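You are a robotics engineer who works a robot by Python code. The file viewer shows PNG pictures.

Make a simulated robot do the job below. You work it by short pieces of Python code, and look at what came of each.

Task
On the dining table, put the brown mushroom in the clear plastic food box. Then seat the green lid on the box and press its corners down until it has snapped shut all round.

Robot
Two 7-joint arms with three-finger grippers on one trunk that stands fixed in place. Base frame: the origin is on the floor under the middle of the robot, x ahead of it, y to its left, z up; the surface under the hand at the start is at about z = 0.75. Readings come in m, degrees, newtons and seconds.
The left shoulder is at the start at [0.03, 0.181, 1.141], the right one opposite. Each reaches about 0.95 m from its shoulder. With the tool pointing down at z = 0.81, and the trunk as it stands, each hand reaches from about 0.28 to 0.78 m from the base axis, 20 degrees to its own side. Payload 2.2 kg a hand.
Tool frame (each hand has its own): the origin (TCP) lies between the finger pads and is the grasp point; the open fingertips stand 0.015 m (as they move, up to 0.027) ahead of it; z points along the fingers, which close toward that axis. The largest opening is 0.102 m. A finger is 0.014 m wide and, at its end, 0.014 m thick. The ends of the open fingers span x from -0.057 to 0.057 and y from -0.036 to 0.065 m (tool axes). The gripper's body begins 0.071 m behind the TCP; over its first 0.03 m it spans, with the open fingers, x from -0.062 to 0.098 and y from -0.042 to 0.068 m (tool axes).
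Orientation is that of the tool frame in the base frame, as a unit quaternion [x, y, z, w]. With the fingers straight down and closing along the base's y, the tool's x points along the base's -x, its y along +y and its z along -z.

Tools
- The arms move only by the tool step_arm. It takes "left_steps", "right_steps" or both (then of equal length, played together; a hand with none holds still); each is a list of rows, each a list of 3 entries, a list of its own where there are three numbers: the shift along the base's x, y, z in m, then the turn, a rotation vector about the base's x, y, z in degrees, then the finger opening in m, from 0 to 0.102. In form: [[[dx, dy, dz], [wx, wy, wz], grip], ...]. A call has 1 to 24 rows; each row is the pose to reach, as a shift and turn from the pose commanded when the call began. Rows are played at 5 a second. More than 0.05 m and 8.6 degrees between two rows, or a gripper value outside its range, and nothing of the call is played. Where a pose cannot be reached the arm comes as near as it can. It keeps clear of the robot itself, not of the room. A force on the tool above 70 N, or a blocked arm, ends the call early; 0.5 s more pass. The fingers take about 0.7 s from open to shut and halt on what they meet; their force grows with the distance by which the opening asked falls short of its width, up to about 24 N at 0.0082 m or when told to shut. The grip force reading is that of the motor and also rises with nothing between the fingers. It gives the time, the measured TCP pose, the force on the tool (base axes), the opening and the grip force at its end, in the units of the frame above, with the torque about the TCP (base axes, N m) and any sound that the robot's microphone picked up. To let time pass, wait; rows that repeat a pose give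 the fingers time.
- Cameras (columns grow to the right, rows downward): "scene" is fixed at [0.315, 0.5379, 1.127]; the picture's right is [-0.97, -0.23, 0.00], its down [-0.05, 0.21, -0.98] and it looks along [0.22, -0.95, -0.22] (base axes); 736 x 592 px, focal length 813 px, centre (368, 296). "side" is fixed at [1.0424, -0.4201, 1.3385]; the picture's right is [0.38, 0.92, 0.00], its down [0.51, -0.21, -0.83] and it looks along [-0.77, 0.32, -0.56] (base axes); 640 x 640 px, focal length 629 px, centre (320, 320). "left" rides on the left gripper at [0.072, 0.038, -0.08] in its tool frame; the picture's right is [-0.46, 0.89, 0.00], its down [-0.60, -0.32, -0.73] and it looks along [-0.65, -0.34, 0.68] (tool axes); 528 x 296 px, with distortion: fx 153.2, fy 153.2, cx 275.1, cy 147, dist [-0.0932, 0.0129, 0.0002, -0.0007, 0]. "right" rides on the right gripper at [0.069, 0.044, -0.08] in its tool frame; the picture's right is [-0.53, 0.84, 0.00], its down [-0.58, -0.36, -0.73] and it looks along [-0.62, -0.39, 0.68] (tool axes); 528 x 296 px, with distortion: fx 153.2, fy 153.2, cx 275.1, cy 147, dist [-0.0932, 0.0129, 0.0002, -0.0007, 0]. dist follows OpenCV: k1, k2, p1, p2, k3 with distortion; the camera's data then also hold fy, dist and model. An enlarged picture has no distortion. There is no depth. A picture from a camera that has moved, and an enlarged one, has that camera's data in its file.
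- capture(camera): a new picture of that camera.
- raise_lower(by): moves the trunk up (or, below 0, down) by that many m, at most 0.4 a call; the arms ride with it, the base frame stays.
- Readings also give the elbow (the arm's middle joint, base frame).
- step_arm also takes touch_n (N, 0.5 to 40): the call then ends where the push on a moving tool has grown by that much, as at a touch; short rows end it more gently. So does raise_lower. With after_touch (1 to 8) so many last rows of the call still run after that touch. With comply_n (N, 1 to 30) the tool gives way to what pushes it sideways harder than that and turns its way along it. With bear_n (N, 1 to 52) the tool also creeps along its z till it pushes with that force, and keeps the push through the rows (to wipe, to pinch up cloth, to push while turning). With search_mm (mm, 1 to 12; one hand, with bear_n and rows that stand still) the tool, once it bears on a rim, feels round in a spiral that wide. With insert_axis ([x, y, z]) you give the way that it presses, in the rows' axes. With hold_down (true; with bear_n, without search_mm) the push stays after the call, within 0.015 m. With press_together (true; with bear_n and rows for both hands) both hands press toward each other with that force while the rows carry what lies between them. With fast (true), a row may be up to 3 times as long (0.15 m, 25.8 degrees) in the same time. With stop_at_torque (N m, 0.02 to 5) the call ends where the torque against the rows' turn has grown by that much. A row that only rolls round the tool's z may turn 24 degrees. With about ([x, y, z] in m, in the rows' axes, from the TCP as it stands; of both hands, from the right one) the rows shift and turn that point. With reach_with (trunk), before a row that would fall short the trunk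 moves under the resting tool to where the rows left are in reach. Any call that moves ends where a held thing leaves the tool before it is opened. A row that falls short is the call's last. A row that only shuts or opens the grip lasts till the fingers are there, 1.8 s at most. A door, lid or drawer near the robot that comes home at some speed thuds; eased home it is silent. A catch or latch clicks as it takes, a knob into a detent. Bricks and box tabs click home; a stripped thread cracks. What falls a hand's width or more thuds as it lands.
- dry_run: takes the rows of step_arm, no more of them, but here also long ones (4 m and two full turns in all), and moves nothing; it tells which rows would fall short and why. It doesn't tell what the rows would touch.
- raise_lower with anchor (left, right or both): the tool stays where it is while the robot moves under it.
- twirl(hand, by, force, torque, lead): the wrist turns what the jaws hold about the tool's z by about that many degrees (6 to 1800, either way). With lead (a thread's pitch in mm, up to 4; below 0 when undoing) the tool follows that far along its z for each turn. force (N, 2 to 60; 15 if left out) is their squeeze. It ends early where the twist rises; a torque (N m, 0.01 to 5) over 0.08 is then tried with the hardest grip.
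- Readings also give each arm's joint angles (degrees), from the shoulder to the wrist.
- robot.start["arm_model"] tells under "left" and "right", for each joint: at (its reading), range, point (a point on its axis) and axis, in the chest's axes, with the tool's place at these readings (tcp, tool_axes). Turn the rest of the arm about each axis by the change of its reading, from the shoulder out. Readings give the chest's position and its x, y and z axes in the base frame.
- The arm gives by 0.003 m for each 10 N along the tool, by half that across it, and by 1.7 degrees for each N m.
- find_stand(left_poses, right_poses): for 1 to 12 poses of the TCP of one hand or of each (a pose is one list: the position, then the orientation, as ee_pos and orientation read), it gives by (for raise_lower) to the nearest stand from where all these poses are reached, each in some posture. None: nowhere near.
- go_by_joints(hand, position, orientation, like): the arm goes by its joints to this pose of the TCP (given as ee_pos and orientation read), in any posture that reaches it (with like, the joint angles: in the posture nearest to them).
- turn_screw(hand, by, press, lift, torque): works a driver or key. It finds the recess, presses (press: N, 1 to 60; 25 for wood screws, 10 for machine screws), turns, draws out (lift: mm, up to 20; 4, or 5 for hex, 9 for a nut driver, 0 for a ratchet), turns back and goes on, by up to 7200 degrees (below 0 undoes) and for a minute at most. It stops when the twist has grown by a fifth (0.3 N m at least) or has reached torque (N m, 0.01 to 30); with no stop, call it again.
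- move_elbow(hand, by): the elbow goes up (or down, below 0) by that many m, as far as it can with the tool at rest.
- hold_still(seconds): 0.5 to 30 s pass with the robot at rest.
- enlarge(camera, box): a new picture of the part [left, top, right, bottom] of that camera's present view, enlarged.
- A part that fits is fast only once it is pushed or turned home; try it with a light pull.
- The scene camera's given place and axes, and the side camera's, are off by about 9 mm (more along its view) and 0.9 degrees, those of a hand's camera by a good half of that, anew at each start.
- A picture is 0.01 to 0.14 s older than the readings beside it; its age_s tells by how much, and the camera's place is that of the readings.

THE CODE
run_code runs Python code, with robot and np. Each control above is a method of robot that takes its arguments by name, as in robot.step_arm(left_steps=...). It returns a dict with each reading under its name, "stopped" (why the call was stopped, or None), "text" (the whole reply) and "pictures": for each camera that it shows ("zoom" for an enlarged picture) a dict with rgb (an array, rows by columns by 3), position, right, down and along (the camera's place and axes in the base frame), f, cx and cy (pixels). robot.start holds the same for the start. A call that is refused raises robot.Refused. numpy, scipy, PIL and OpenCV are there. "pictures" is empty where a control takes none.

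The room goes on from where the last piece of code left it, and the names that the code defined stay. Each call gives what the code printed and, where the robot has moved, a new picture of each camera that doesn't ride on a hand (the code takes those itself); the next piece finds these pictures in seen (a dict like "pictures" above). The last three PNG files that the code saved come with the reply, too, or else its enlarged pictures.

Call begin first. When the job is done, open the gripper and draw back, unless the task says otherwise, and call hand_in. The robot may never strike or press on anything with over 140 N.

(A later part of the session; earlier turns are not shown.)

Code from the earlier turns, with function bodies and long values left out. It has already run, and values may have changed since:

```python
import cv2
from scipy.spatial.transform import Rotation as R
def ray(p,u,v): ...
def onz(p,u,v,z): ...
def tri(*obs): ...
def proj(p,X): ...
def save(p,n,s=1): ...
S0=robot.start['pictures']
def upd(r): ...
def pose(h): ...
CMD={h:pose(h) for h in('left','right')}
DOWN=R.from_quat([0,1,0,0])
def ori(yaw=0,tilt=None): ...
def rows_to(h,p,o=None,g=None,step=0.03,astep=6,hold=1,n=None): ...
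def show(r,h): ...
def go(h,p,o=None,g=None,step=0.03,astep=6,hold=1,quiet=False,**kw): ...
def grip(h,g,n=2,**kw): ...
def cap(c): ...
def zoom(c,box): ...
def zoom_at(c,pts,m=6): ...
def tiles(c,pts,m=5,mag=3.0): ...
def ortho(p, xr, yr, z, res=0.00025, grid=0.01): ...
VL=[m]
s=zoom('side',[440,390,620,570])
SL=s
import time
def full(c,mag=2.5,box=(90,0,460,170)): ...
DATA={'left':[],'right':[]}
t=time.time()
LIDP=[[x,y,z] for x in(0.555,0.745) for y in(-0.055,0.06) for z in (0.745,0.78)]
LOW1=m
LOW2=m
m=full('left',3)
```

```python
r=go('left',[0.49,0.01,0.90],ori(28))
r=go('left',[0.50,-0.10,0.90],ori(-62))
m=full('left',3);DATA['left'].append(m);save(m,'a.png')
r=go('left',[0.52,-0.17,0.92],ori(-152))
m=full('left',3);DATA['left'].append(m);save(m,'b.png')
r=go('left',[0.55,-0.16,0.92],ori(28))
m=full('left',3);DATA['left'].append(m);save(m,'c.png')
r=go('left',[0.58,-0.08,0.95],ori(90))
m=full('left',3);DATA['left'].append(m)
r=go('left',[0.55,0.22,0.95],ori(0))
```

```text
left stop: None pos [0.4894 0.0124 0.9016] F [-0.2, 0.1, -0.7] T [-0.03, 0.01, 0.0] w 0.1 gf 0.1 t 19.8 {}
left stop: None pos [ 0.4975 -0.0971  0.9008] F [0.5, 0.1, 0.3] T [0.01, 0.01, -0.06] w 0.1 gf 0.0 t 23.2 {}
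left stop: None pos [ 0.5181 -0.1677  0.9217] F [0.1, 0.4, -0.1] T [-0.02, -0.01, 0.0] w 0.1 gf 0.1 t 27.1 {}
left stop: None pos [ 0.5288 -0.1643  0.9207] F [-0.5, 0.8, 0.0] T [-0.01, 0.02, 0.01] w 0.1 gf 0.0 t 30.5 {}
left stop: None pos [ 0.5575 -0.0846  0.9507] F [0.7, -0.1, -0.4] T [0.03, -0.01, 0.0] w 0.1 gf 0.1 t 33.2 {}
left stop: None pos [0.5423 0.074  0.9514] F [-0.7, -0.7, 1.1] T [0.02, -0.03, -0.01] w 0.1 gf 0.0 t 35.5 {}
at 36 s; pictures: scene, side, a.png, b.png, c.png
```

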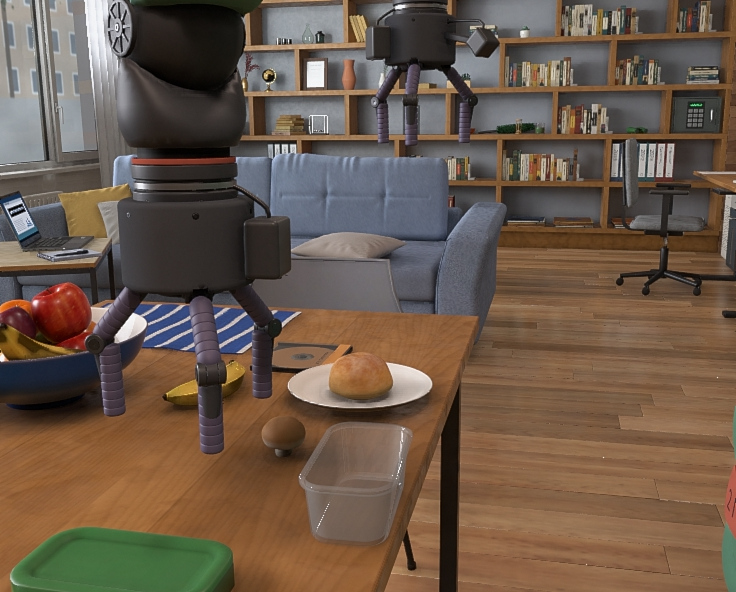

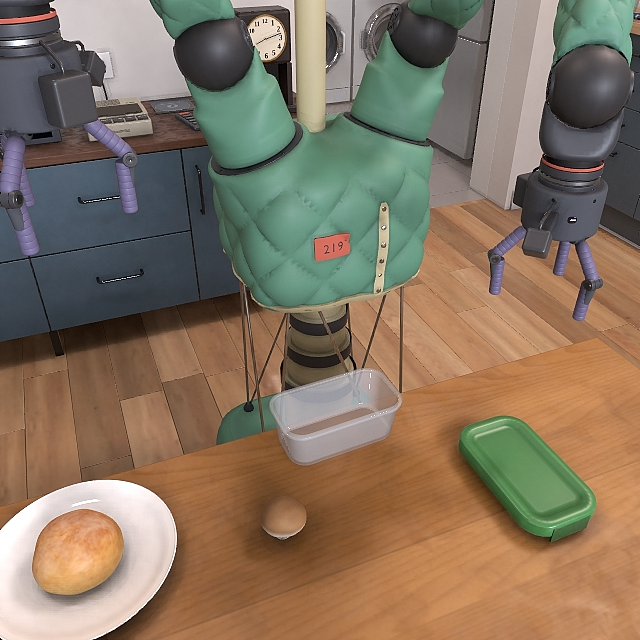

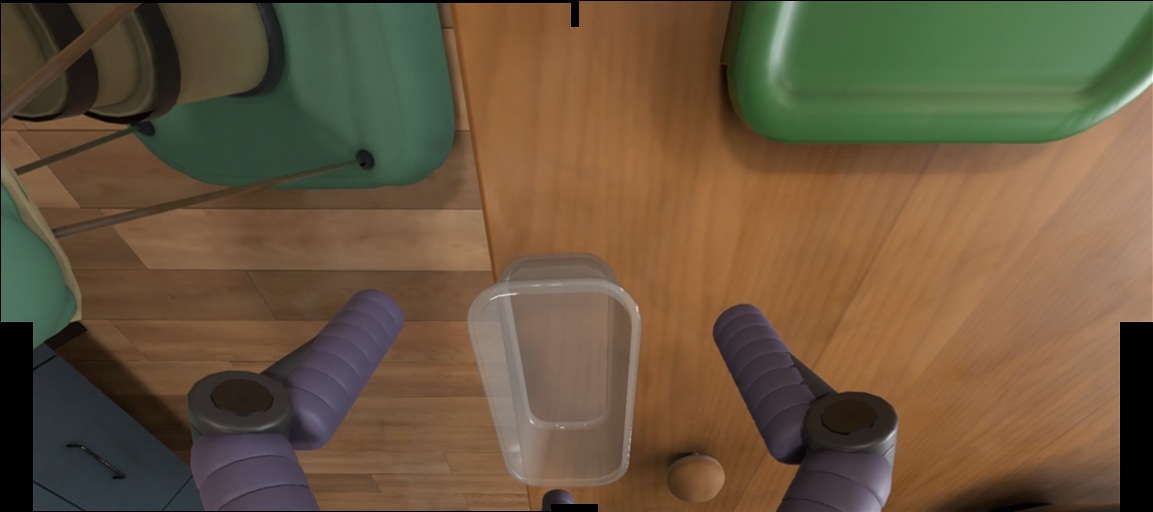

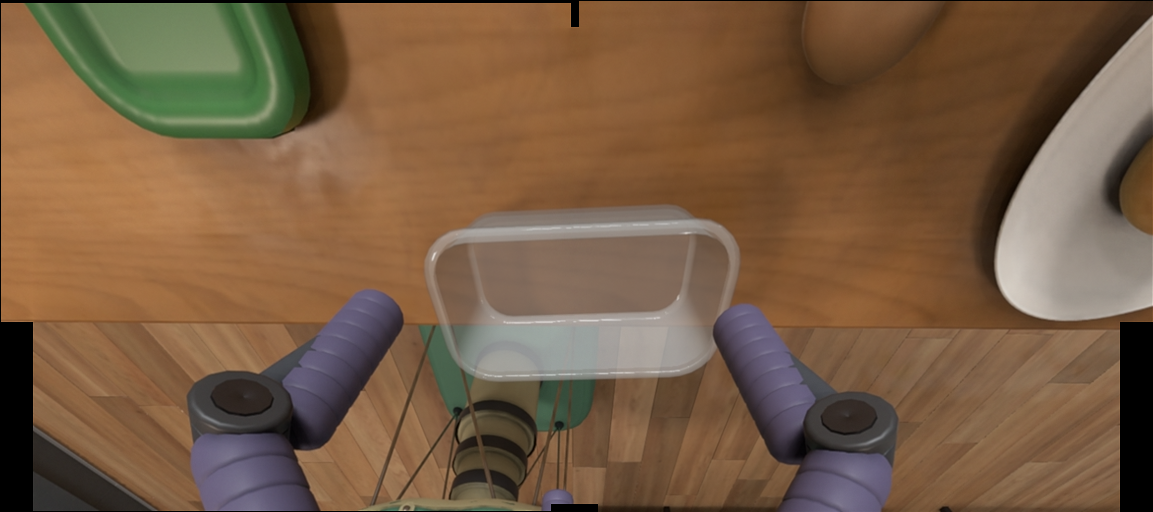

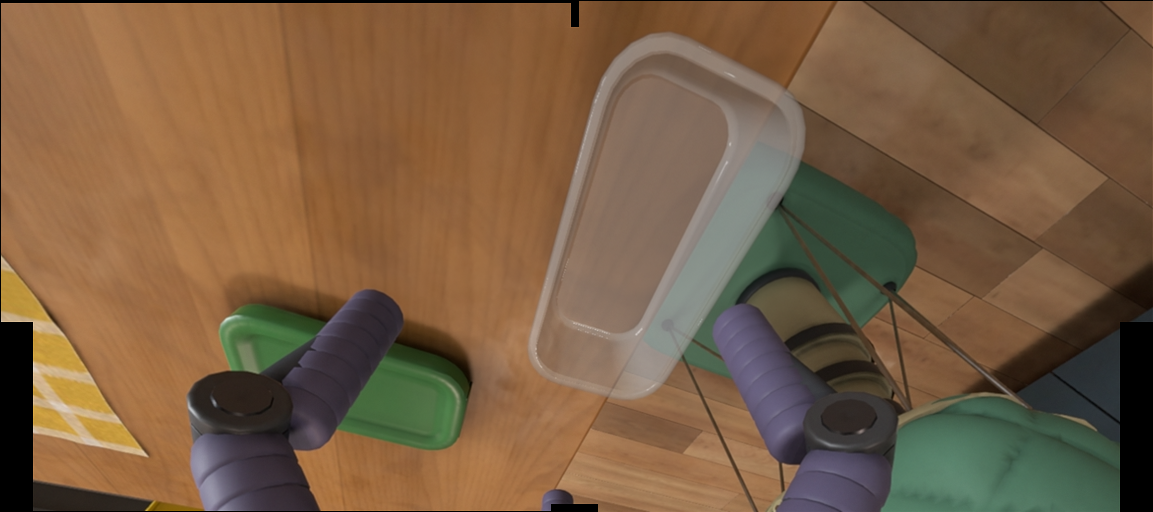

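```python
r=go('right',[0.55,-0.25,0.93],ori(0))
m=full('right',3);DATA['right'].append(m);save(m,'a.png')
r=go('right',[0.52,-0.18,0.92],ori(-58))
m=full('right',3);DATA['right'].append(m);save(m,'b.png')
r=go('right',[0.55,-0.16,0.91],ori(32))
m=full('right',3);DATA['right'].append(m)
r=go('right',[0.50,-0.2,0.91],ori(122))
m=full('right',3);DATA['right'].append(m);save(m,'c.png')
r=go('right',[0.64,-0.08,0.86],ori(122))
m=full('right',3);DATA['right'].append(m)
r=go('right',[0.64,-0.03,0.88],ori(170))
m=full('right',3);DATA['right'].append(m)
r=go('right',[0.62,-0.03,0.88],ori(50))
m=full('right',3);DATA['right'].append(m)
r=go('right',[0.62,-0.26,0.87],ori(32))
m=full('right',3);DATA['right'].append(m)
```

```text
right stop: None pos [ 0.5495 -0.2495  0.9333] F [-0.1, -0.3, 0.9] T [0.02, 0.0, 0.02] w 0.1 gf 0.2 t 39.0 {}
right stop: None pos [ 0.5187 -0.1775  0.9232] F [0.0, -0.4, 0.6] T [-0.03, -0.01, 0.0] w 0.1 gf 0.0 t 41.6 {}
right stop: None pos [ 0.5494 -0.157   0.9127] F [-0.4, 1.1, -0.6] T [0.01, -0.02, -0.01] w 0.1 gf 0.1 t 45.2 {}
right stop: None pos [ 0.5007 -0.1984  0.9122] F [0.2, 0.0, -0.1] T [0.01, -0.01, 0.02] w 0.1 gf 0.1 t 48.7 {}
right stop: None pos [ 0.638  -0.0776  0.8627] F [0.4, 0.1, 0.5] T [0.02, 0.02, -0.01] w 0.1 gf 0.2 t 50.9 {}
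right stop: None pos [ 0.6393 -0.036   0.8805] F [0.2, -0.2, -0.7] T [-0.01, 0.0, 0.0] w 0.1 gf 0.0 t 53.0 {}
right stop: None pos [ 0.6382 -0.0371  0.8799] F [0.1, 0.2, -0.3] T [0.03, -0.01, 0.0] w 0.1 gf 0.0 t 53.6 {}
right stop: None pos [ 0.638  -0.2668  0.8683] F [0.2, 0.3, 0.0] T [0.0, 0.03, 0.01] w 0.1 gf 0.0 t 55.6 {}
at 56 s; pictures: scene, side, a.png, b.png, c.png
```

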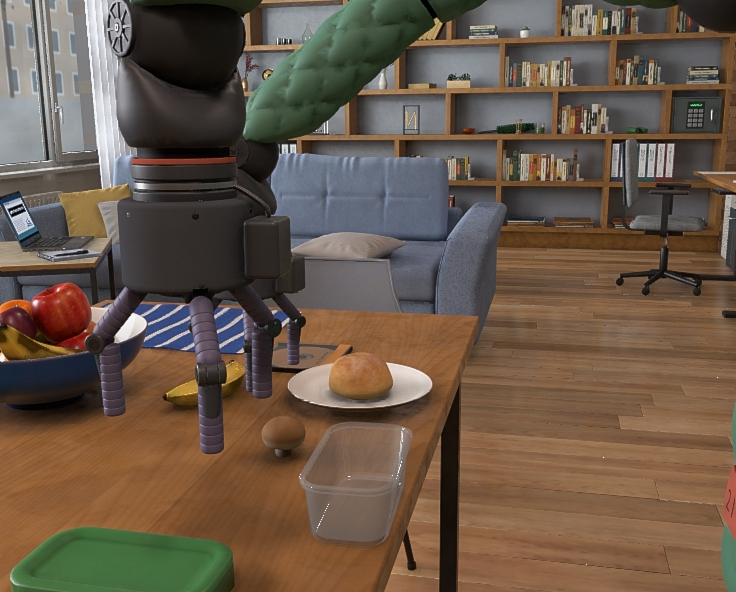

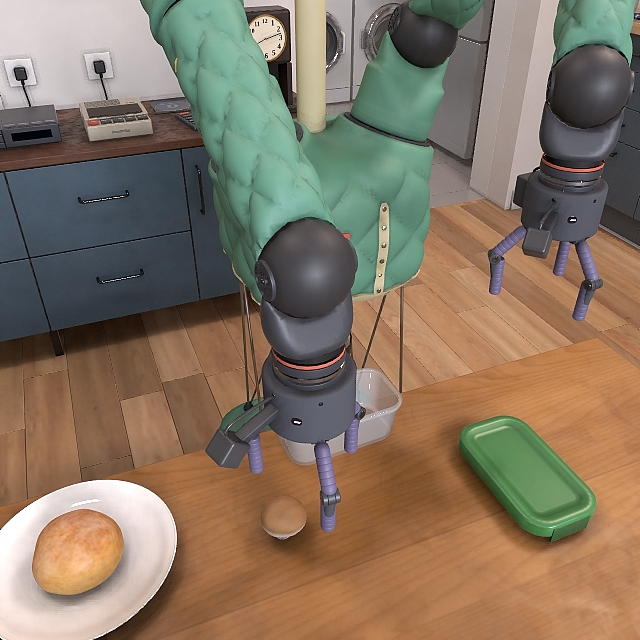

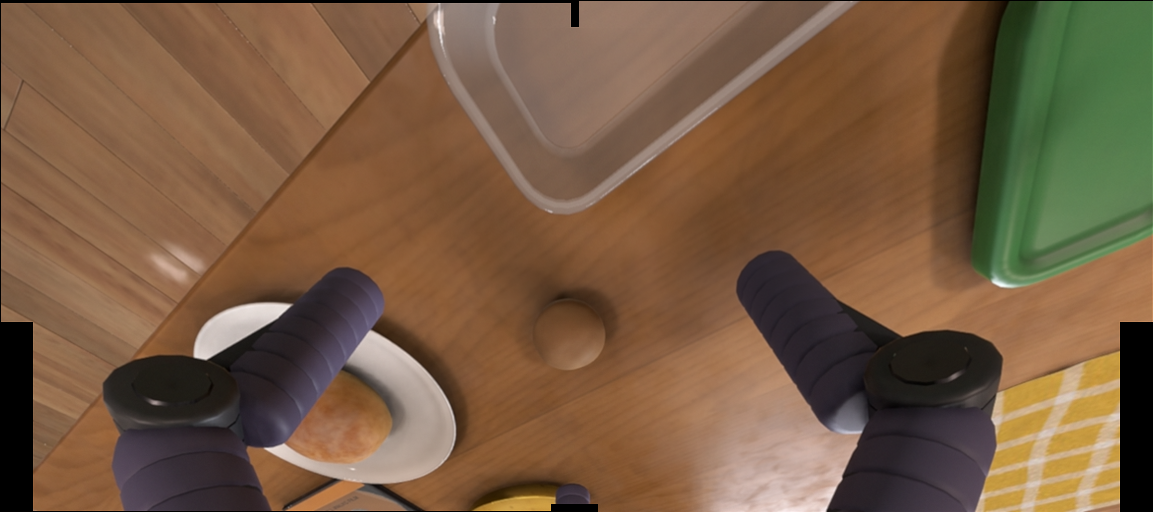

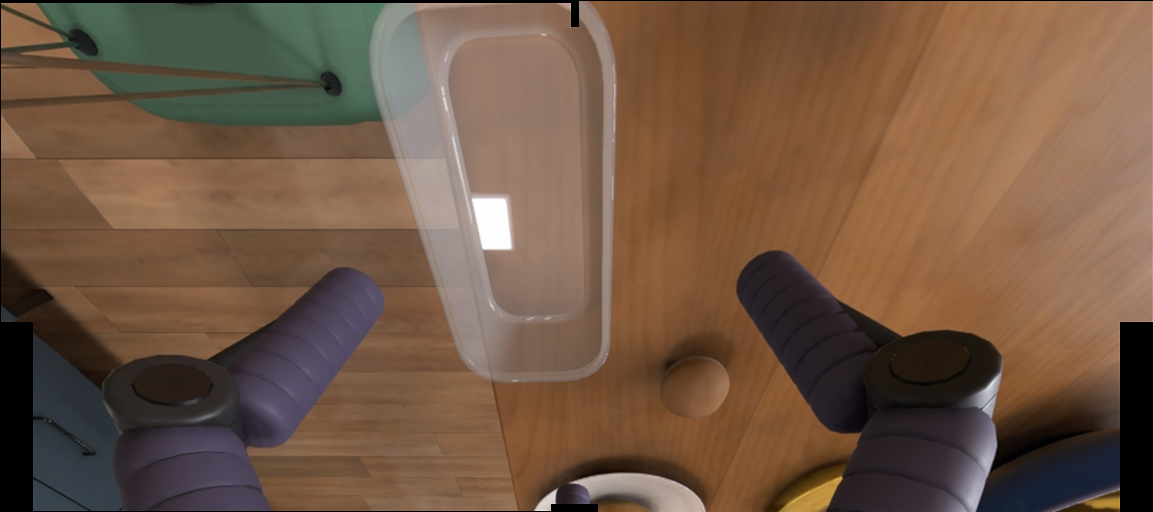

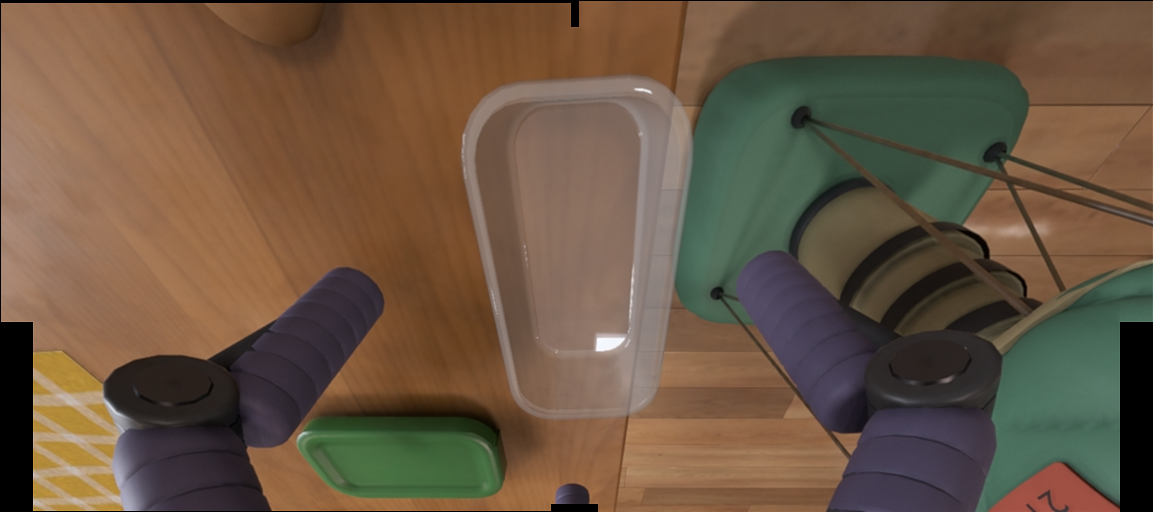

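```python
print(r['text'])
for h in('left','right'):
    p,o=pose(h);print(h,p,(o*DOWN.inv()).as_rotvec(degrees=True))
    for m in DATA[h]: print('   ',m['tp'],(m['to']*DOWN.inv()).as_rotvec(degrees=True))
```

```text
clock: 55.6
left_ee_pos: [0.5421, 0.074, 0.9496]
left_orientation: [0.972, -0.234, -0.001, -0.006]
left_force: [-0.4, 0.0, -0.2]
left_wrist_torque: [0.0, 0.04, -0.01]
left_gripper_width: 0.1
left_grip_force: 0.1
left_joint angles: [-12.8, 41.3, 2.3, 98.9, -28.9, 45.8, -172.5]
left_elbow: [0.3031, 0.2097, 1.3988]
right_ee_pos: [0.638, -0.2668, 0.8683]
right_orientation: [0.949, -0.315, -0.001, -0.002]
right_force: [0.2, 0.3, 0.0]
right_wrist_torque: [0.0, 0.03, 0.01]
right_gripper_width: 0.1
right_grip_force: 0.0
right_joint angles: [9.0, 49.0, 11.2, 70.0, -26.0, 49.3, -135.4]
right_elbow: [0.3474, -0.2875, 1.2972]
right joints allow a turn about the tool's z of: [310.0, -30.0]
trunk travel left (down, up): [-0.228, 0.312]
chest position: [0.0049, -0.001, 1.1424]
chest axes: [[1.0, 0.0001, -0.0039], [-0.0001, 1.0, 0.0009], [0.0039, -0.0009, 1.0]]
left [0.5421 0.074  0.9496] [  0.1573  -0.944  152.9258]
    [0.6289 0.0213 0.9026] [-0.1146 -0.1146  0.    ]
    [0.6185 0.052  0.8596] [  0.       0.2401 -60.2571]
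    [0.6598 0.0423 0.8819] [  -0.5737    0.1434 -130.0968]
    [0.6435 0.1714 0.8629] [ -0.1204  -0.1204 -61.7505]
    [0.6434 0.1519 0.7962] [ -0.2407  -0.1203 -61.8488]
    [0.5983 0.1522 0.881 ] [ -0.3475  -0.3475 -29.656 ]
    [0.4999 0.0125 0.8813] [ 0.     -0.1158 28.0169]
    [0.4793 0.0099 0.8005] [ 0.1158 -0.1158 28.0169]
    [ 0.4975 -0.0971  0.9008] [ -0.6018   0.     -62.1038]
    [ 0.5181 -0.1677  0.9217] [  -0.6272    0.4704 -152.0927]
    [ 0.5288 -0.1643  0.9207] [ -0.      -0.8875 138.3094]
    [ 0.5575 -0.0846  0.9507] [  -0.3244    1.1354 -159.6018]
right [ 0.638  -0.2668  0.8683] [  0.151   -0.3019 143.2748]
    [ 0.5495 -0.2495  0.9333] [ 0.1146  0.1146 -0.1146]
    [ 0.5187 -0.1775  0.9232] [ -0.4783   0.1196 -57.9976]
    [ 0.5494 -0.157   0.9127] [ 0.2322  0.     32.0482]
    [ 0.5007 -0.1984  0.9122] [  0.1395  -0.5582 122.1015]
    [ 0.638  -0.0776  0.8627] [  0.1395  -0.5582 122.1015]
    [ 0.6393 -0.036   0.8805] [ -0.1634  -0.1634 161.1129]
    [ 0.6382 -0.0371  0.8799] [ -0.1634  -0.1634 161.1129]
    [ 0.638  -0.2668  0.8683] [  0.151   -0.3019 143.2748]
at 56 s; pictures: none, as the robot has not moved
```

```python
_go=go
def sync(h): CMD[h]=pose(h)
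def go(h,p,o=None,g=None,step=0.03,astep=6,hold=1,quiet=False,**kw):
    d,w,n,g,o=rows_to(h,p,o,g,step,astep)
    if n+hold>24:
        p0,o0=CMD[h];f=20/n
        r=go(h,p0+d*f,R.from_rotvec(w*f,degrees=True)*o0,g,step*1.001,astep*1.001,0,True,**kw)
        if r['stopped']: 
            show(r,h);return r
        return go(h,p,o,g,step,astep,hold,quiet,**kw)
    r=_go(h,p,o,g,step*1.0001,astep*1.0001,hold,quiet,**kw)
    pm,om=pose(h)
    if not r['stopped'] and not kw and (np.linalg.norm(pm-p)>0.008 or np.degrees((om*o.inv()).magnitude())>3):
        print(r['text']);sync(h);raise RuntimeError('fell short')
    return r
def yaw(h): return (pose(h)[1]*DOWN.inv()).as_rotvec(degrees=True)
sync('left');sync('right')
go('left',[0.55,0.2,0.95],ori(-150));go('left',[0.55,0.22,0.95],ori(-60));print(yaw('left'))
go('right',[0.63,-0.27,0.89],ori(90));r=go('right',[0.62,-0.26,0.87],ori(32));print(yaw('right'));print(r['text'])
m=full('right',3);DATA['right'].append(m);save(m,'a.png')
go('right',[0.62,-0.03,0.88],ori(50))
m=full('right',3);DATA['right'].append(m);save(m,'b.png')
go('right',[0.63,-0.0,0.87],ori(-40))
m=full('right',3);DATA['right'].append(m);save(m,'c.png')
go('right',[0.6,-0.28,0.88],ori(-40))
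m=full('right',3);DATA['right'].append(m)
```

```text
left stop: None pos [0.5515 0.1989 0.9498] F [-0.7, -0.1, -0.3] T [0.0, -0.03, 0.0] w 0.1 gf 0.1 t 59.1 {}
left stop: None pos [0.5503 0.2196 0.9507] F [0.1, 0.5, -0.1] T [0.02, -0.02, -0.05] w 0.1 gf 0.1 t 62.6 {}
[ -0.12     0.2401 -59.9021]
right stop: None pos [ 0.6312 -0.2703  0.8903] F [-1.3, -0.2, 0.8] T [0.02, 0.0, -0.01] w 0.1 gf 0.0 t 64.9 {}
right stop: None pos [ 0.6221 -0.2602  0.87  ] F [-0.1, 0.2, -0.3] T [0.04, 0.0, 0.0] w 0.1 gf 0.1 t 67.3 {}
[ 0.      0.     31.7964]
clock: 67.3
left_ee_pos: [0.5501, 0.2196, 0.9507]
left_orientation: [0.501, 0.866, 0.0, -0.002]
left_force: [0.4, -0.5, -0.1]
left_wrist_torque: [0.0, -0.03, 0.02]
left_gripper_width: 0.1
left_grip_force: 0.1
left_joint angles: [2.6, 33.0, 7.5, 96.1, -28.4, 46.4, -42.3]
left_elbow: [0.2825, 0.2846, 1.3988]
right_ee_pos: [0.6221, -0.2602, 0.87]
right_orientation: [-0.274, 0.962, 0.0, 0.0]
right_force: [-0.1, 0.2, -0.3]
right_wrist_torque: [0.04, 0.0, 0.0]
right_gripper_width: 0.1
right_grip_force: 0.1
right_joint angles: [8.5, 43.2, 18.7, 69.9, -26.9, 48.3, -22.2]
right_elbow: [0.34, -0.2897, 1.3084]
right joints allow a turn about the tool's z of: [190.0, -150.0]
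trunk travel left (down, up): [-0.228, 0.312]
chest position: [0.0047, -0.0003, 1.1409]
chest axes: [[1.0, 0.0, -0.0038], [0.0, 1.0, 0.0001], [0.0038, -0.0001, 1.0]]
right stop: None pos [ 0.6207 -0.0295  0.8799] F [-1.0, 0.5, -0.1] T [0.02, 0.0, -0.01] w 0.1 gf 0.0 t 69.9 {}
right stop: None pos [ 0.6307 -0.      0.8693] F [-0.2, 0.4, 0.5] T [0.03, 0.01, 0.02] w 0.1 gf 0.0 t 73.4 {}
right stop: None pos [ 0.6037 -0.2793  0.8779] F [-1.1, -0.3, -0.8] T [-0.03, -0.02, 0.03] w 0.1 gf 0.0 t 76.4 {}
at 76 s; pictures: scene, side, a.png, b.png, c.png
```

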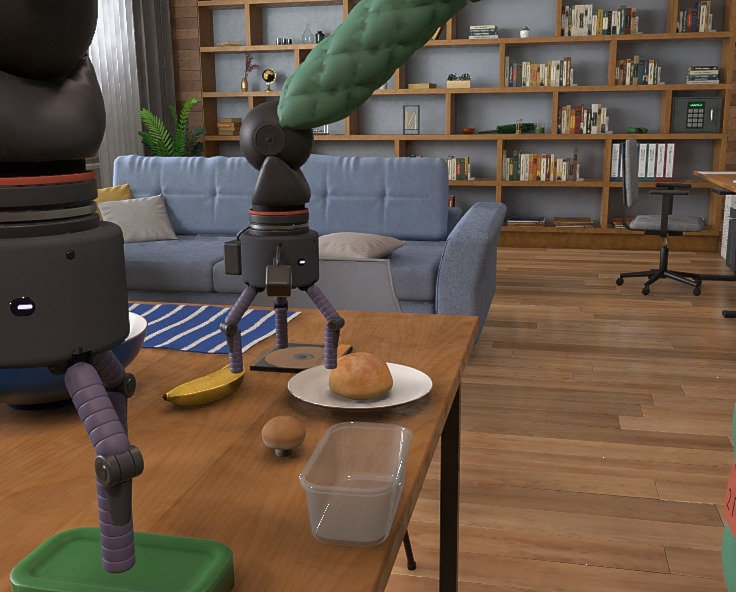

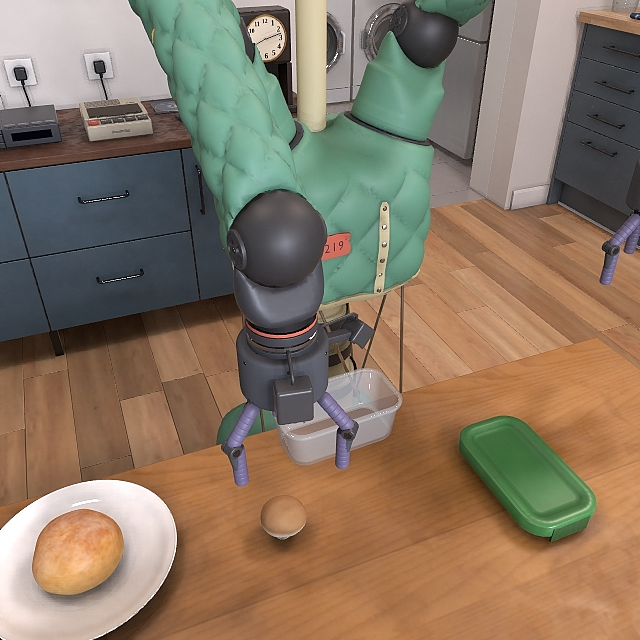

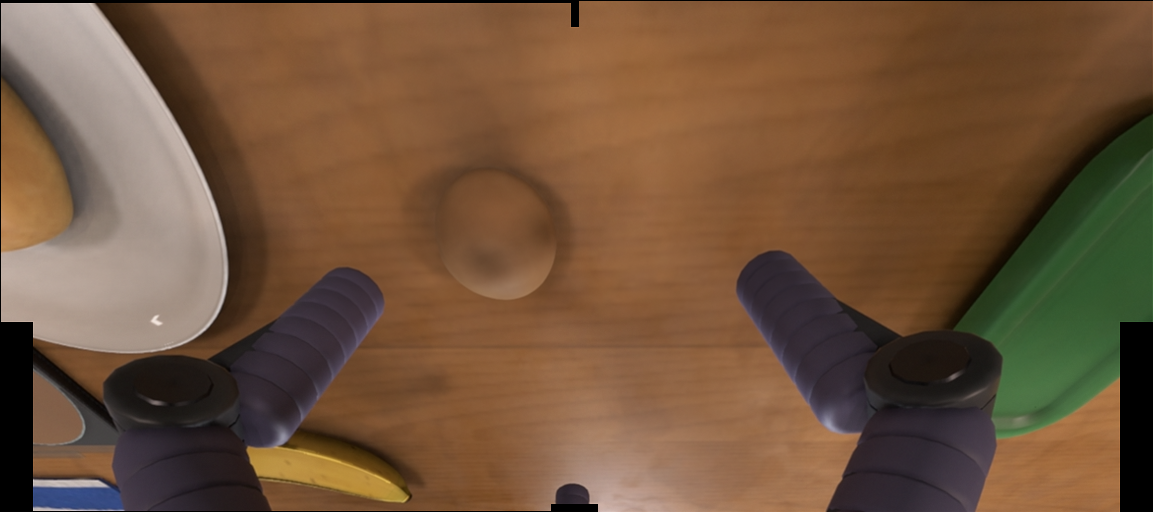

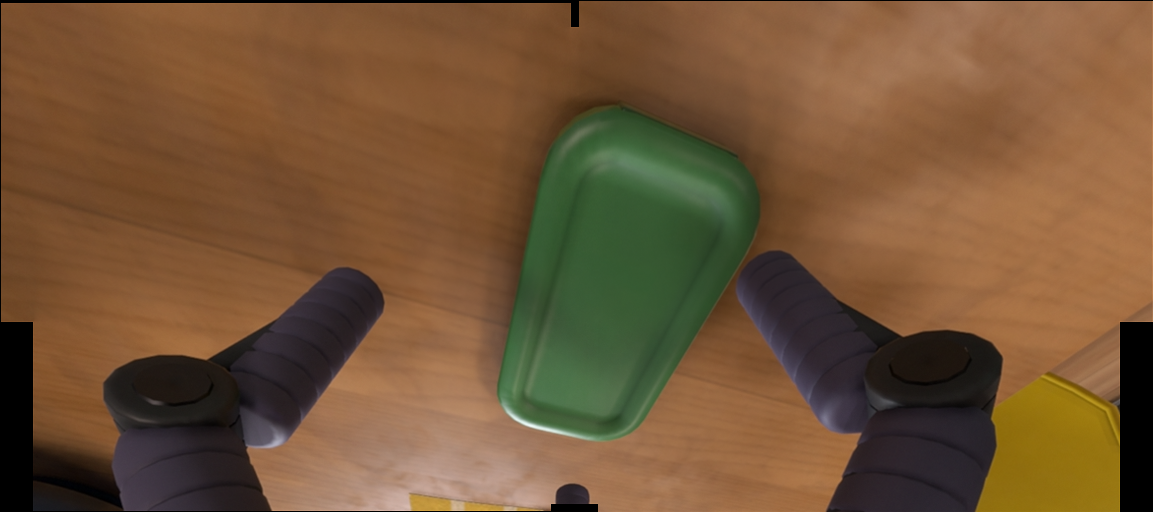

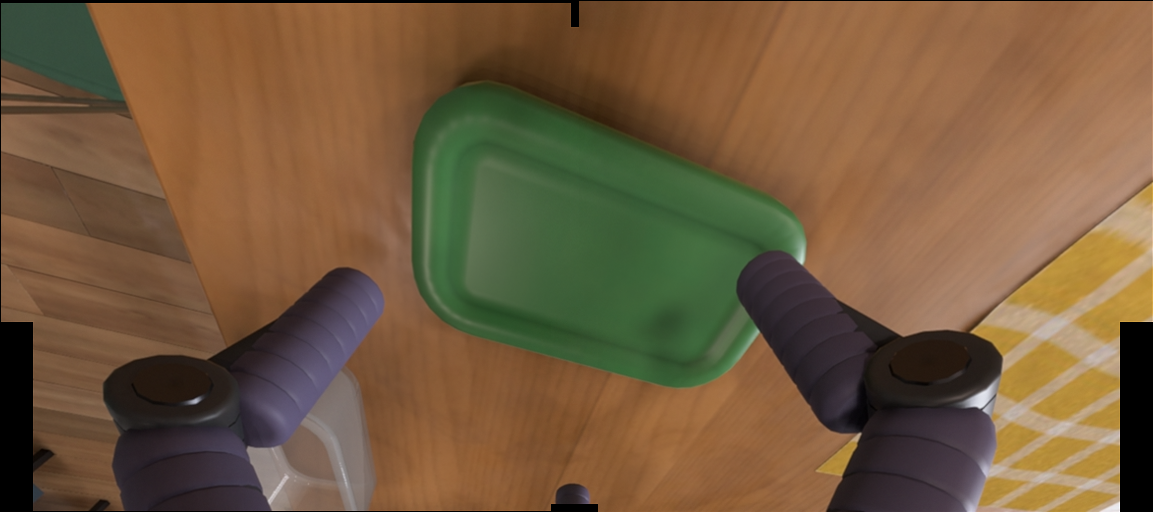

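```python
from scipy.optimize import least_squares
from scipy.spatial import ConvexHull
CAL={c:np.zeros(6) for c in('left','right','side','scene')}
def cal(p,c=None,C=None):
    c=c or p['cam'];x=(C or CAL)[c]
    A=np.stack([p['right'],p['down'],p['along']],1);U,_,Vt=np.linalg.svd(A);A=U@Vt
    q=dict(p);q['position']=p['position']+A@x[:3];B=A@R.from_rotvec(x[3:]).as_matrix()
    q['right'],q['down'],q['along']=B[:,0],B[:,1],B[:,2];return q
def rrect(L,W,r,n=8):
    P=[]
    for k,(sx,sy) in enumerate([(1,1),(-1,1),(-1,-1),(1,-1)]):
        a=np.linspace(0,np.pi/2,n+1)+k*np.pi/2
        P.append(np.stack([sx*(L/2-r)+r*np.cos(a),sy*(W/2-r)+r*np.sin(a)],1))
    return np.concatenate(P)
def lid_local(s):
    L,W,rc,h,rf=s[:5];P=[]
    def ring(ins,z):
        q=rrect(L-2*ins,W-2*ins,rc-ins);P.append(np.c_[q,np.full(len(q),z)])
    ring(0,-h)
    for a in np.linspace(0,np.pi/2,4): ring(rf*(1-np.cos(a)),-rf+rf*np.sin(a))
    return np.concatenate(P)
def tabs_local(s):
    L=s[0];tw,tt,tz0,tz1=s[5:9]
    return [np.array([[sg*(L/2+d),y,z] for d in(-0.001,tt) for y in(-tw/2,tw/2) for z in(-tz0,-tz1)]) for sg in(1,-1)]
def place(P,x): # x: x,y,z,yaw,(rx,ry)
    rot=R.from_euler('z',x[3])
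    if len(x)>4: rot=R.from_rotvec([x[4],x[5],0])*rot
    return rot.apply(P)+np.array(x[:3])
def sd_hull(uv,pts):
    H=ConvexHull(uv);E=H.equations
    return (pts@E[:,:2].T+E[:,2]).max(1)
def green_contour(p,stepn=4):
    im=p['rgb'].astype(np.float32);im=cv2.GaussianBlur(im,(0,0),0.7)
    r_,g_,b_=im[...,0],im[...,1],im[...,2]
    sc=(g_-r_)/(g_+r_+8)
    mk=((sc>0.0)&(g_>b_*1.05)&(g_>12)).astype(np.uint8)
    wood=((r_>g_*1.12)&(g_>b_*1.05))
    cs,_=cv2.findContours(mk,cv2.RETR_EXTERNAL,cv2.CHAIN_APPROX_NONE)
    out=[];gy,gx=np.gradient(cv2.GaussianBlur(mk.astype(np.float32),(0,0),2))
    from scipy.ndimage import map_coordinates as mc
    for c in cs:
        if len(c)<100: continue
        c=c[::stepn,0].astype(float);j,i=c[:,0].astype(int),c[:,1].astype(int)
        n=-np.stack([gx[i,j],gy[i,j]],1);n/=np.linalg.norm(n,axis=1,keepdims=True)+1e-9
        ts=np.linspace(-4,4,33);S=c[:,None]+ts[None,:,None]*n[:,None]
        D=mc(r_-g_,[S[...,1],S[...,0]],order=1);o=S[:,-1];ok=mc(wood.astype(float),[o[:,1],o[:,0]],order=1)>0.9
        ok&=mc(im.sum(2),[S[...,1],S[...,0]],order=1).min(1)>15
        lo=D[:,:4].mean(1);hi=D[:,-4:].mean(1);ok&=(hi-lo>10)&(lo<0)
        fr=np.clip((D-lo[:,None])/(hi-lo+1e-6)[:,None],0,1);t=4-fr.mean(1)*8.25+0.125
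        out.append((c+t[:,None]*n+0.5)[ok])
    return np.concatenate(out) if out else np.zeros((0,2))
SC0=zoom('scene',[0,440,260,592])
SL['cam']='side'
sc=dict(S0['scene']);sc['cam']='scene'
views=DATA['left']+DATA['right']+[LOW1,LOW2,VL[0],SL,sc]
LS=np.array([0.166,0.095,0.027,0.018,0.004,0.047,0.001,0.006,0.026]);LX=np.array([0.648,0.003,0.776,0.0])
def lid_sd(q,pts,LS,LX):
    d=sd_hull(proj(q,place(lid_local(LS),LX)),pts)
    for t in tabs_local(LS): d=np.minimum(d,sd_hull(proj(q,place(t,LX)),pts))
    return d
OBS=[]
for v in views:
    pts=green_contour(v);q=cal(v)
    P=place(lid_local(LS),LX)
    if ((P-q['position'])@q['along']).min()<0.02 or len(pts)==0: continue
    dist=np.linalg.norm(LX[:3]-q['position'])
    d=lid_sd(q,pts,LS,LX);k=np.abs(d)<0.025*q['f']/dist*1.5
    print(v['cam'],len(pts),k.sum(),np.abs(d[k]).mean() if k.any() else 0)
    if k.sum()>20: OBS.append((v,pts[k]))
cams=['left','right','side','scene']
def unpack(x): return {c:x[6*i:6*i+6] for i,c in enumerate(cams)},x[24:33],x[33:37]
LS0=LS.copy()
def res(x):
    C,s,lx=unpack(x);o=[]
    for v,pts in OBS: o.append(lid_sd(cal(v,C=C),pts,s,lx)*400/v['f'] if v['cam'] in('left','right') else lid_sd(cal(v,C=C),pts,s,lx)*1000/v['f'])
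    for c in cams: o.append(C[c]/np.array([.004]*3+[.007]*3)*(1 if c in('left','right') else .6)*2)
    o.append((s-LS0)/0.003)
    return np.concatenate(o)
x0=np.concatenate([CAL[c] for c in cams]+[LS,LX])
t=time.time();f=least_squares(res,x0,loss='soft_l1',f_scale=0.7,x_scale=0.003,max_nfev=25)
CAL,LS,LX=unpack(f.x);print(time.time()-t,CAL,LS,LX)
for v,pts in OBS:
    d=lid_sd(cal(v),pts,LS,LX);print(v['cam'],len(d),'%.2f %.2f'%(np.median(d),np.median(np.abs(d))))
```

```text
left 183 183 8.550954566449018
left 318 180 2.3773090345353314
left 197 197 4.091644081719344
left 182 78 0.9818286899982485
left 15 15 3.546376740669848
left 209 108 1.7918947923228996
left 98 98 5.700831877814291
left 46 46 5.355708132111735
left 288 114 14.891493136803453
left 173 99 2.3943840690193428
left 220 109 4.444166962754148
left 204 139 1.3440004616399297
right 107 107 2.833580062600935
right 232 0 0
right 90 90 6.143942842809449
right 393 120 11.171947789773887
right 222 191 15.747158462565025
right 221 205 22.939016364856975
right 219 206 25.495605821610262
right 48 48 10.292133501252428
right 108 103 9.392066172771306
right 206 206 16.499207740842508
right 294 239 11.918457098780493
left 264 264 7.1261709212234186
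left 162 162 20.03311730285115
left 247 247 11.242066265524915
side 299 299 9.102572697453663
scene 130 67 3.622879821298402
54.76610207557678 {'left': array([ 0.0058,  0.0019, -0.0046,  0.0002, -0.0063,  0.0018]), 'right': array([ 0.0047,  0.0032,  0.0069, -0.0126, -0.0083, -0.001 ]), 'side': array([-0.0044,  0.0015,  0.0002, -0.0041,  0.0005,  0.0025]), 'scene': array([-0.0005, -0.0014, -0.0042,  0.0036,  0.0006,  0.0126])} [ 0.1701  0.0989  0.03    0.0176  0.0061  0.0502 -0.0004  0.0022  0.028 ] [ 0.6509 -0.0005  0.7763 -0.0067]
left 183 -0.84 0.93
left 180 0.05 0.78
left 197 0.82 1.32
left 78 -0.30 0.41
left 108 0.05 0.38
left 98 -0.64 1.65
left 46 -0.30 0.49
left 114 0.74 0.88
left 99 -0.79 0.79
left 109 -0.76 0.76
left 139 -0.14 1.13
right 107 -0.04 0.31
right 90 0.00 2.36
right 120 1.11 1.55
right 191 0.48 0.52
right 205 -0.40 1.17
right 206 1.24 1.24
right 48 -0.60 0.93
right 103 -0.00 0.33
right 206 0.08 0.43
right 239 0.45 2.99
left 264 0.20 1.33
left 162 0.53 1.00
left 247 -0.66 1.24
side 299 0.03 0.26
scene 67 -0.04 0.18
at 76 s; pictures: 254_zoom.png
```

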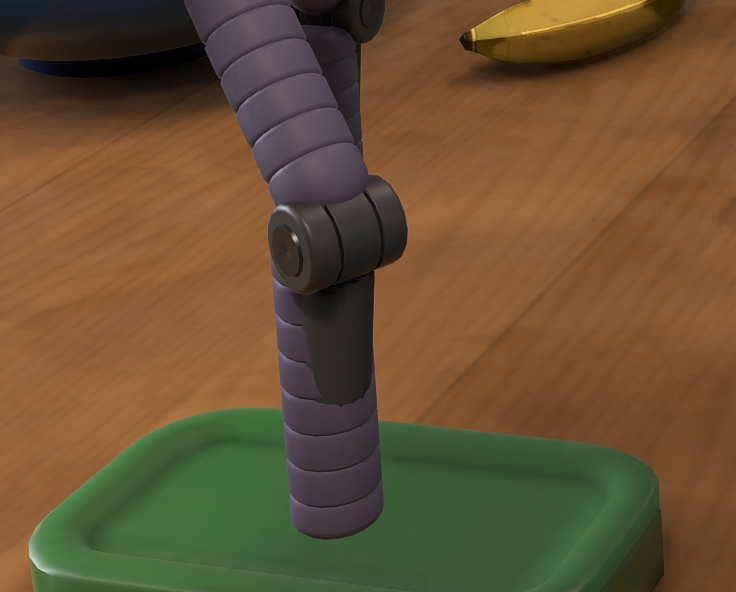

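```python
for h in DATA:
    for i,m in enumerate(DATA[h]): print(h,i,cal(m)['position'])
BV=[DATA['left'][8],DATA['left'][9],DATA['left'][10],DATA['right'][1],DATA['right'][2],DATA['right'][3]]
ims=[ortho(cal(v),(0.42,0.55),(-0.28,-0.06),0.812,res=0.0003) for v in BV]
save(np.concatenate([np.concatenate(ims[i:i+2],1) for i in(0,2,4)],0),'a.png')
```

```text
left 0 [0.5585 0.0669 0.9879]
left 1 [0.6224 0.1367 0.9459]
left 2 [0.7399 0.0701 0.9668]
left 3 [0.6491 0.2558 0.9469]
left 4 [0.6499 0.2359 0.8815]
left 5 [0.5579 0.2264 0.9661]
left 6 [0.4157 0.0188 0.9677]
left 7 [0.3948 0.0174 0.886 ]
left 8 [ 0.5033 -0.0149  0.9864]
left 9 [ 0.6033 -0.1742  1.0064]
left 10 [ 0.5534 -0.2454  1.0053]
left 11 [ 0.6417 -0.1015  1.0346]
right 0 [ 0.4899 -0.2063  1.0103]
right 1 [ 0.5241 -0.1024  1.0007]
right 2 [ 0.4746 -0.1521  0.9906]
right 3 [ 0.4949 -0.2742  0.9883]
right 4 [ 0.6334 -0.1527  0.9405]
right 5 [ 0.6805 -0.0966  0.9573]
right 6 [ 0.6815 -0.0978  0.9578]
right 7 [ 0.6602 -0.3379  0.9442]
right 8 [ 0.5483 -0.2548  0.9482]
right 9 [ 0.5503 -0.0476  0.9578]
right 10 [0.6135 0.0704 0.9484]
right 11 [ 0.5859 -0.2086  0.9562]
at 76 s; pictures: a.png
```

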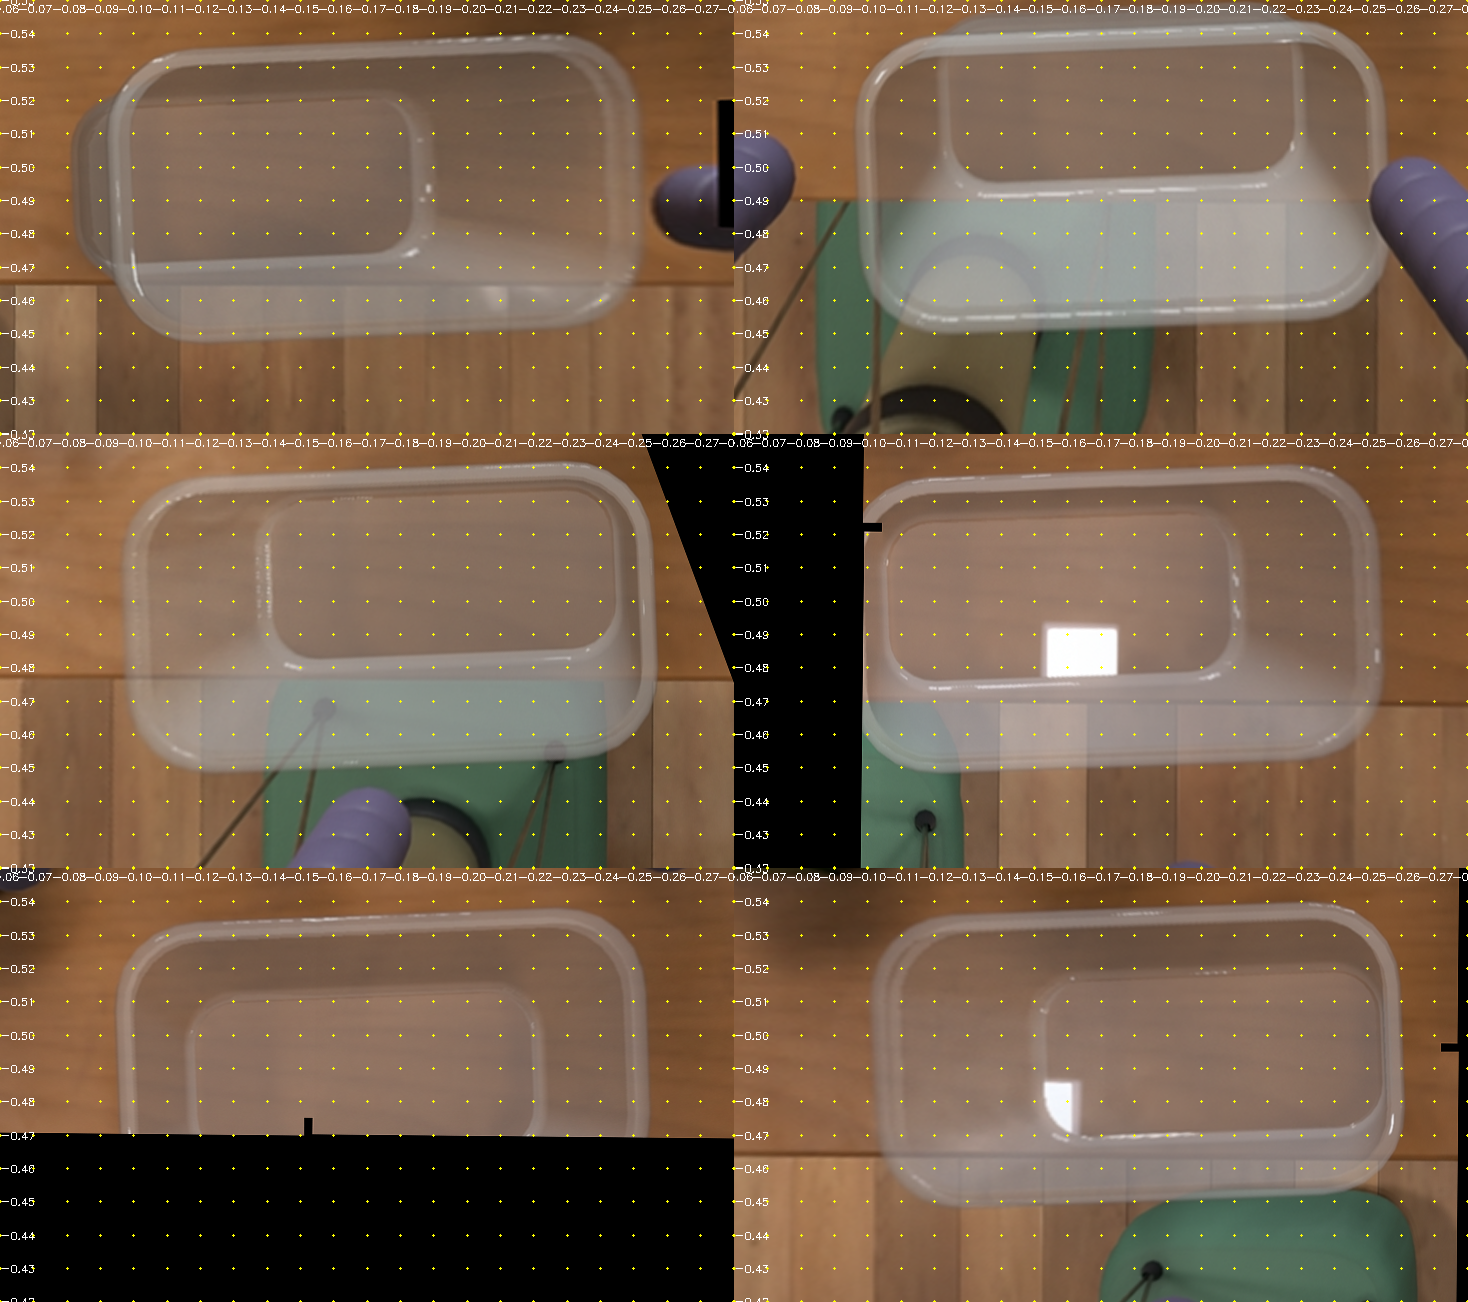

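```python
from scipy.ndimage import map_coordinates as mc
BS=np.array([0.163,0.091,0.026,0.006,0.003]);BX=np.array([0.4935,-0.176,0.809,np.radians(92)])
def box_edges(v,BS,BX,rng=0.003):
    q=cal(v);P=place(lid_local(BS),BX);uv=proj(q,P);H=ConvexHull(uv);poly=uv[H.vertices]
    dist=np.linalg.norm(BX[:3]-q['position']);s=q['f']/dist
    seg=np.roll(poly,-1,0)-poly;ln=np.linalg.norm(seg,axis=1);cum=np.r_[0,np.cumsum(ln)]
    ts=np.linspace(0,cum[-1],120,endpoint=False);k=np.searchsorted(cum,ts,side='right')-1
    c=poly[k]+seg[k]*((ts-cum[k])/ln[k])[:,None];tg=seg[k]/ln[k][:,None];n=np.stack([tg[:,1],-tg[:,0]],1)
    im=cv2.GaussianBlur(v['rgb'].astype(np.float32),(0,0),0.8)
    feat=im[...,2]-0.45*im[...,0]
    tt=np.linspace(-rng*s,rng*s,41);out=[]
    for ci,ni,ti in zip(c,n,tg):
        S=ci[None,None]+tt[:,None,None]*ni+np.linspace(-2,2,5)[None,:,None]*ti-0.5
        if S.min()<2 or S[...,0].max()>im.shape[1]-3 or S[...,1].max()>im.shape[0]-3: continue
        if mc(im.sum(2),[S[...,1],S[...,0]],order=1).min()<30: continue
        o=[mc(im[...,j],[S[-1,:,1],S[-1,:,0]],order=1).mean() for j in range(3)]
        if not(o[0]>o[1]*1.15 and o[1]>o[2]*1.15): continue
        pr=mc(feat,[S[...,1],S[...,0]],order=3,prefilter=False).mean(1);g=-np.gradient(pr)
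        # outermost strong fall
        cand=[i for i in range(2,39) if g[i]>=g[i-1] and g[i]>=g[i+1] and g[i]>0.45*g.max() and g[i]>0.5]
        if cand: out.append(ci+tt[cand[-1]]*ni)
    return np.array(out)
sb=zoom('side',[255,355,415,475]);
s0=dict(S0['side']);s0['cam']='side'
cb=zoom('scene',[280,405,430,555])
BV=[DATA['left'][i] for i in(8,9,10,11)]+[DATA['right'][i] for i in(0,1,2,3)]+[s0,cb]
for it in range(2):
    BO=[(v,box_edges(v,BS,BX,0.004 if it==0 else 0.0025)) for v in BV];BO=[(v,p) for v,p in BO if len(p)>10]
    def resb(x):
        return np.concatenate([sd_hull(proj(cal(v),place(lid_local(x[:5]),x[5:])),p)/v['f']*np.linalg.norm(BX[:3]-v['position'])*2000 for v,p in BO]+[(x[3:5]-[0.006,0.003])/0.001])
    f=least_squares(resb,np.r_[BS,BX],loss='cauchy',f_scale=1.0,x_scale=0.003);BS,BX=f.x[:5],f.x[5:]
    print(BS,BX,np.degrees(BX[3]),np.median(np.abs(f.fun)))
def overlay(v,P,pts=None,s=2,m=25,col=(255,0,0)):
    q=cal(v);uv=proj(q,P);im=cv2.resize(v['rgb'],None,fx=s,fy=s,interpolation=cv2.INTER_CUBIC)
    poly=uv[ConvexHull(uv).vertices]*s-0.5
    cv2.polylines(im,[np.round(poly*16).astype(np.int32)],True,col,1,cv2.LINE_AA,4)
    if pts is not None:
        for p in pts: cv2.circle(im,tuple(int(a) for a in p*s),2,(0,255,255),-1)
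    lo=np.maximum(uv.min(0)-m,0)*s;hi=(uv.max(0)+m)*s
    return im[int(lo[1]):int(hi[1]),int(lo[0]):int(hi[0])]
def sheet(ims,cols=3,h=480,w=520):
    out=np.zeros((h*int(np.ceil(len(ims)/cols)),w*cols,3),np.uint8)
    for i,a in enumerate(ims):
        s=min(h/a.shape[0],w/a.shape[1]);a=cv2.resize(a,(int(a.shape[1]*s),int(a.shape[0]*s)),interpolation=cv2.INTER_AREA if s<1 else cv2.INTER_CUBIC)
        out[i//cols*h:i//cols*h+a.shape[0],i%cols*w:i%cols*w+a.shape[1]]=a
    return out
save(sheet([overlay(v,place(lid_local(BS),BX),p) for v,p in BO],cols=4,h=420,w=420),'a.png')
```

```text
[0.1618 0.0906 0.0256 0.0049 0.0032] [ 0.4941 -0.176   0.8102  1.6093] 92.204295889934 0.6641926661222619
[0.162  0.0904 0.0257 0.0059 0.003 ] [ 0.494  -0.1759  0.8101  1.6093] 92.20467393908862 0.665984960029774
at 76 s; pictures: a.png
```

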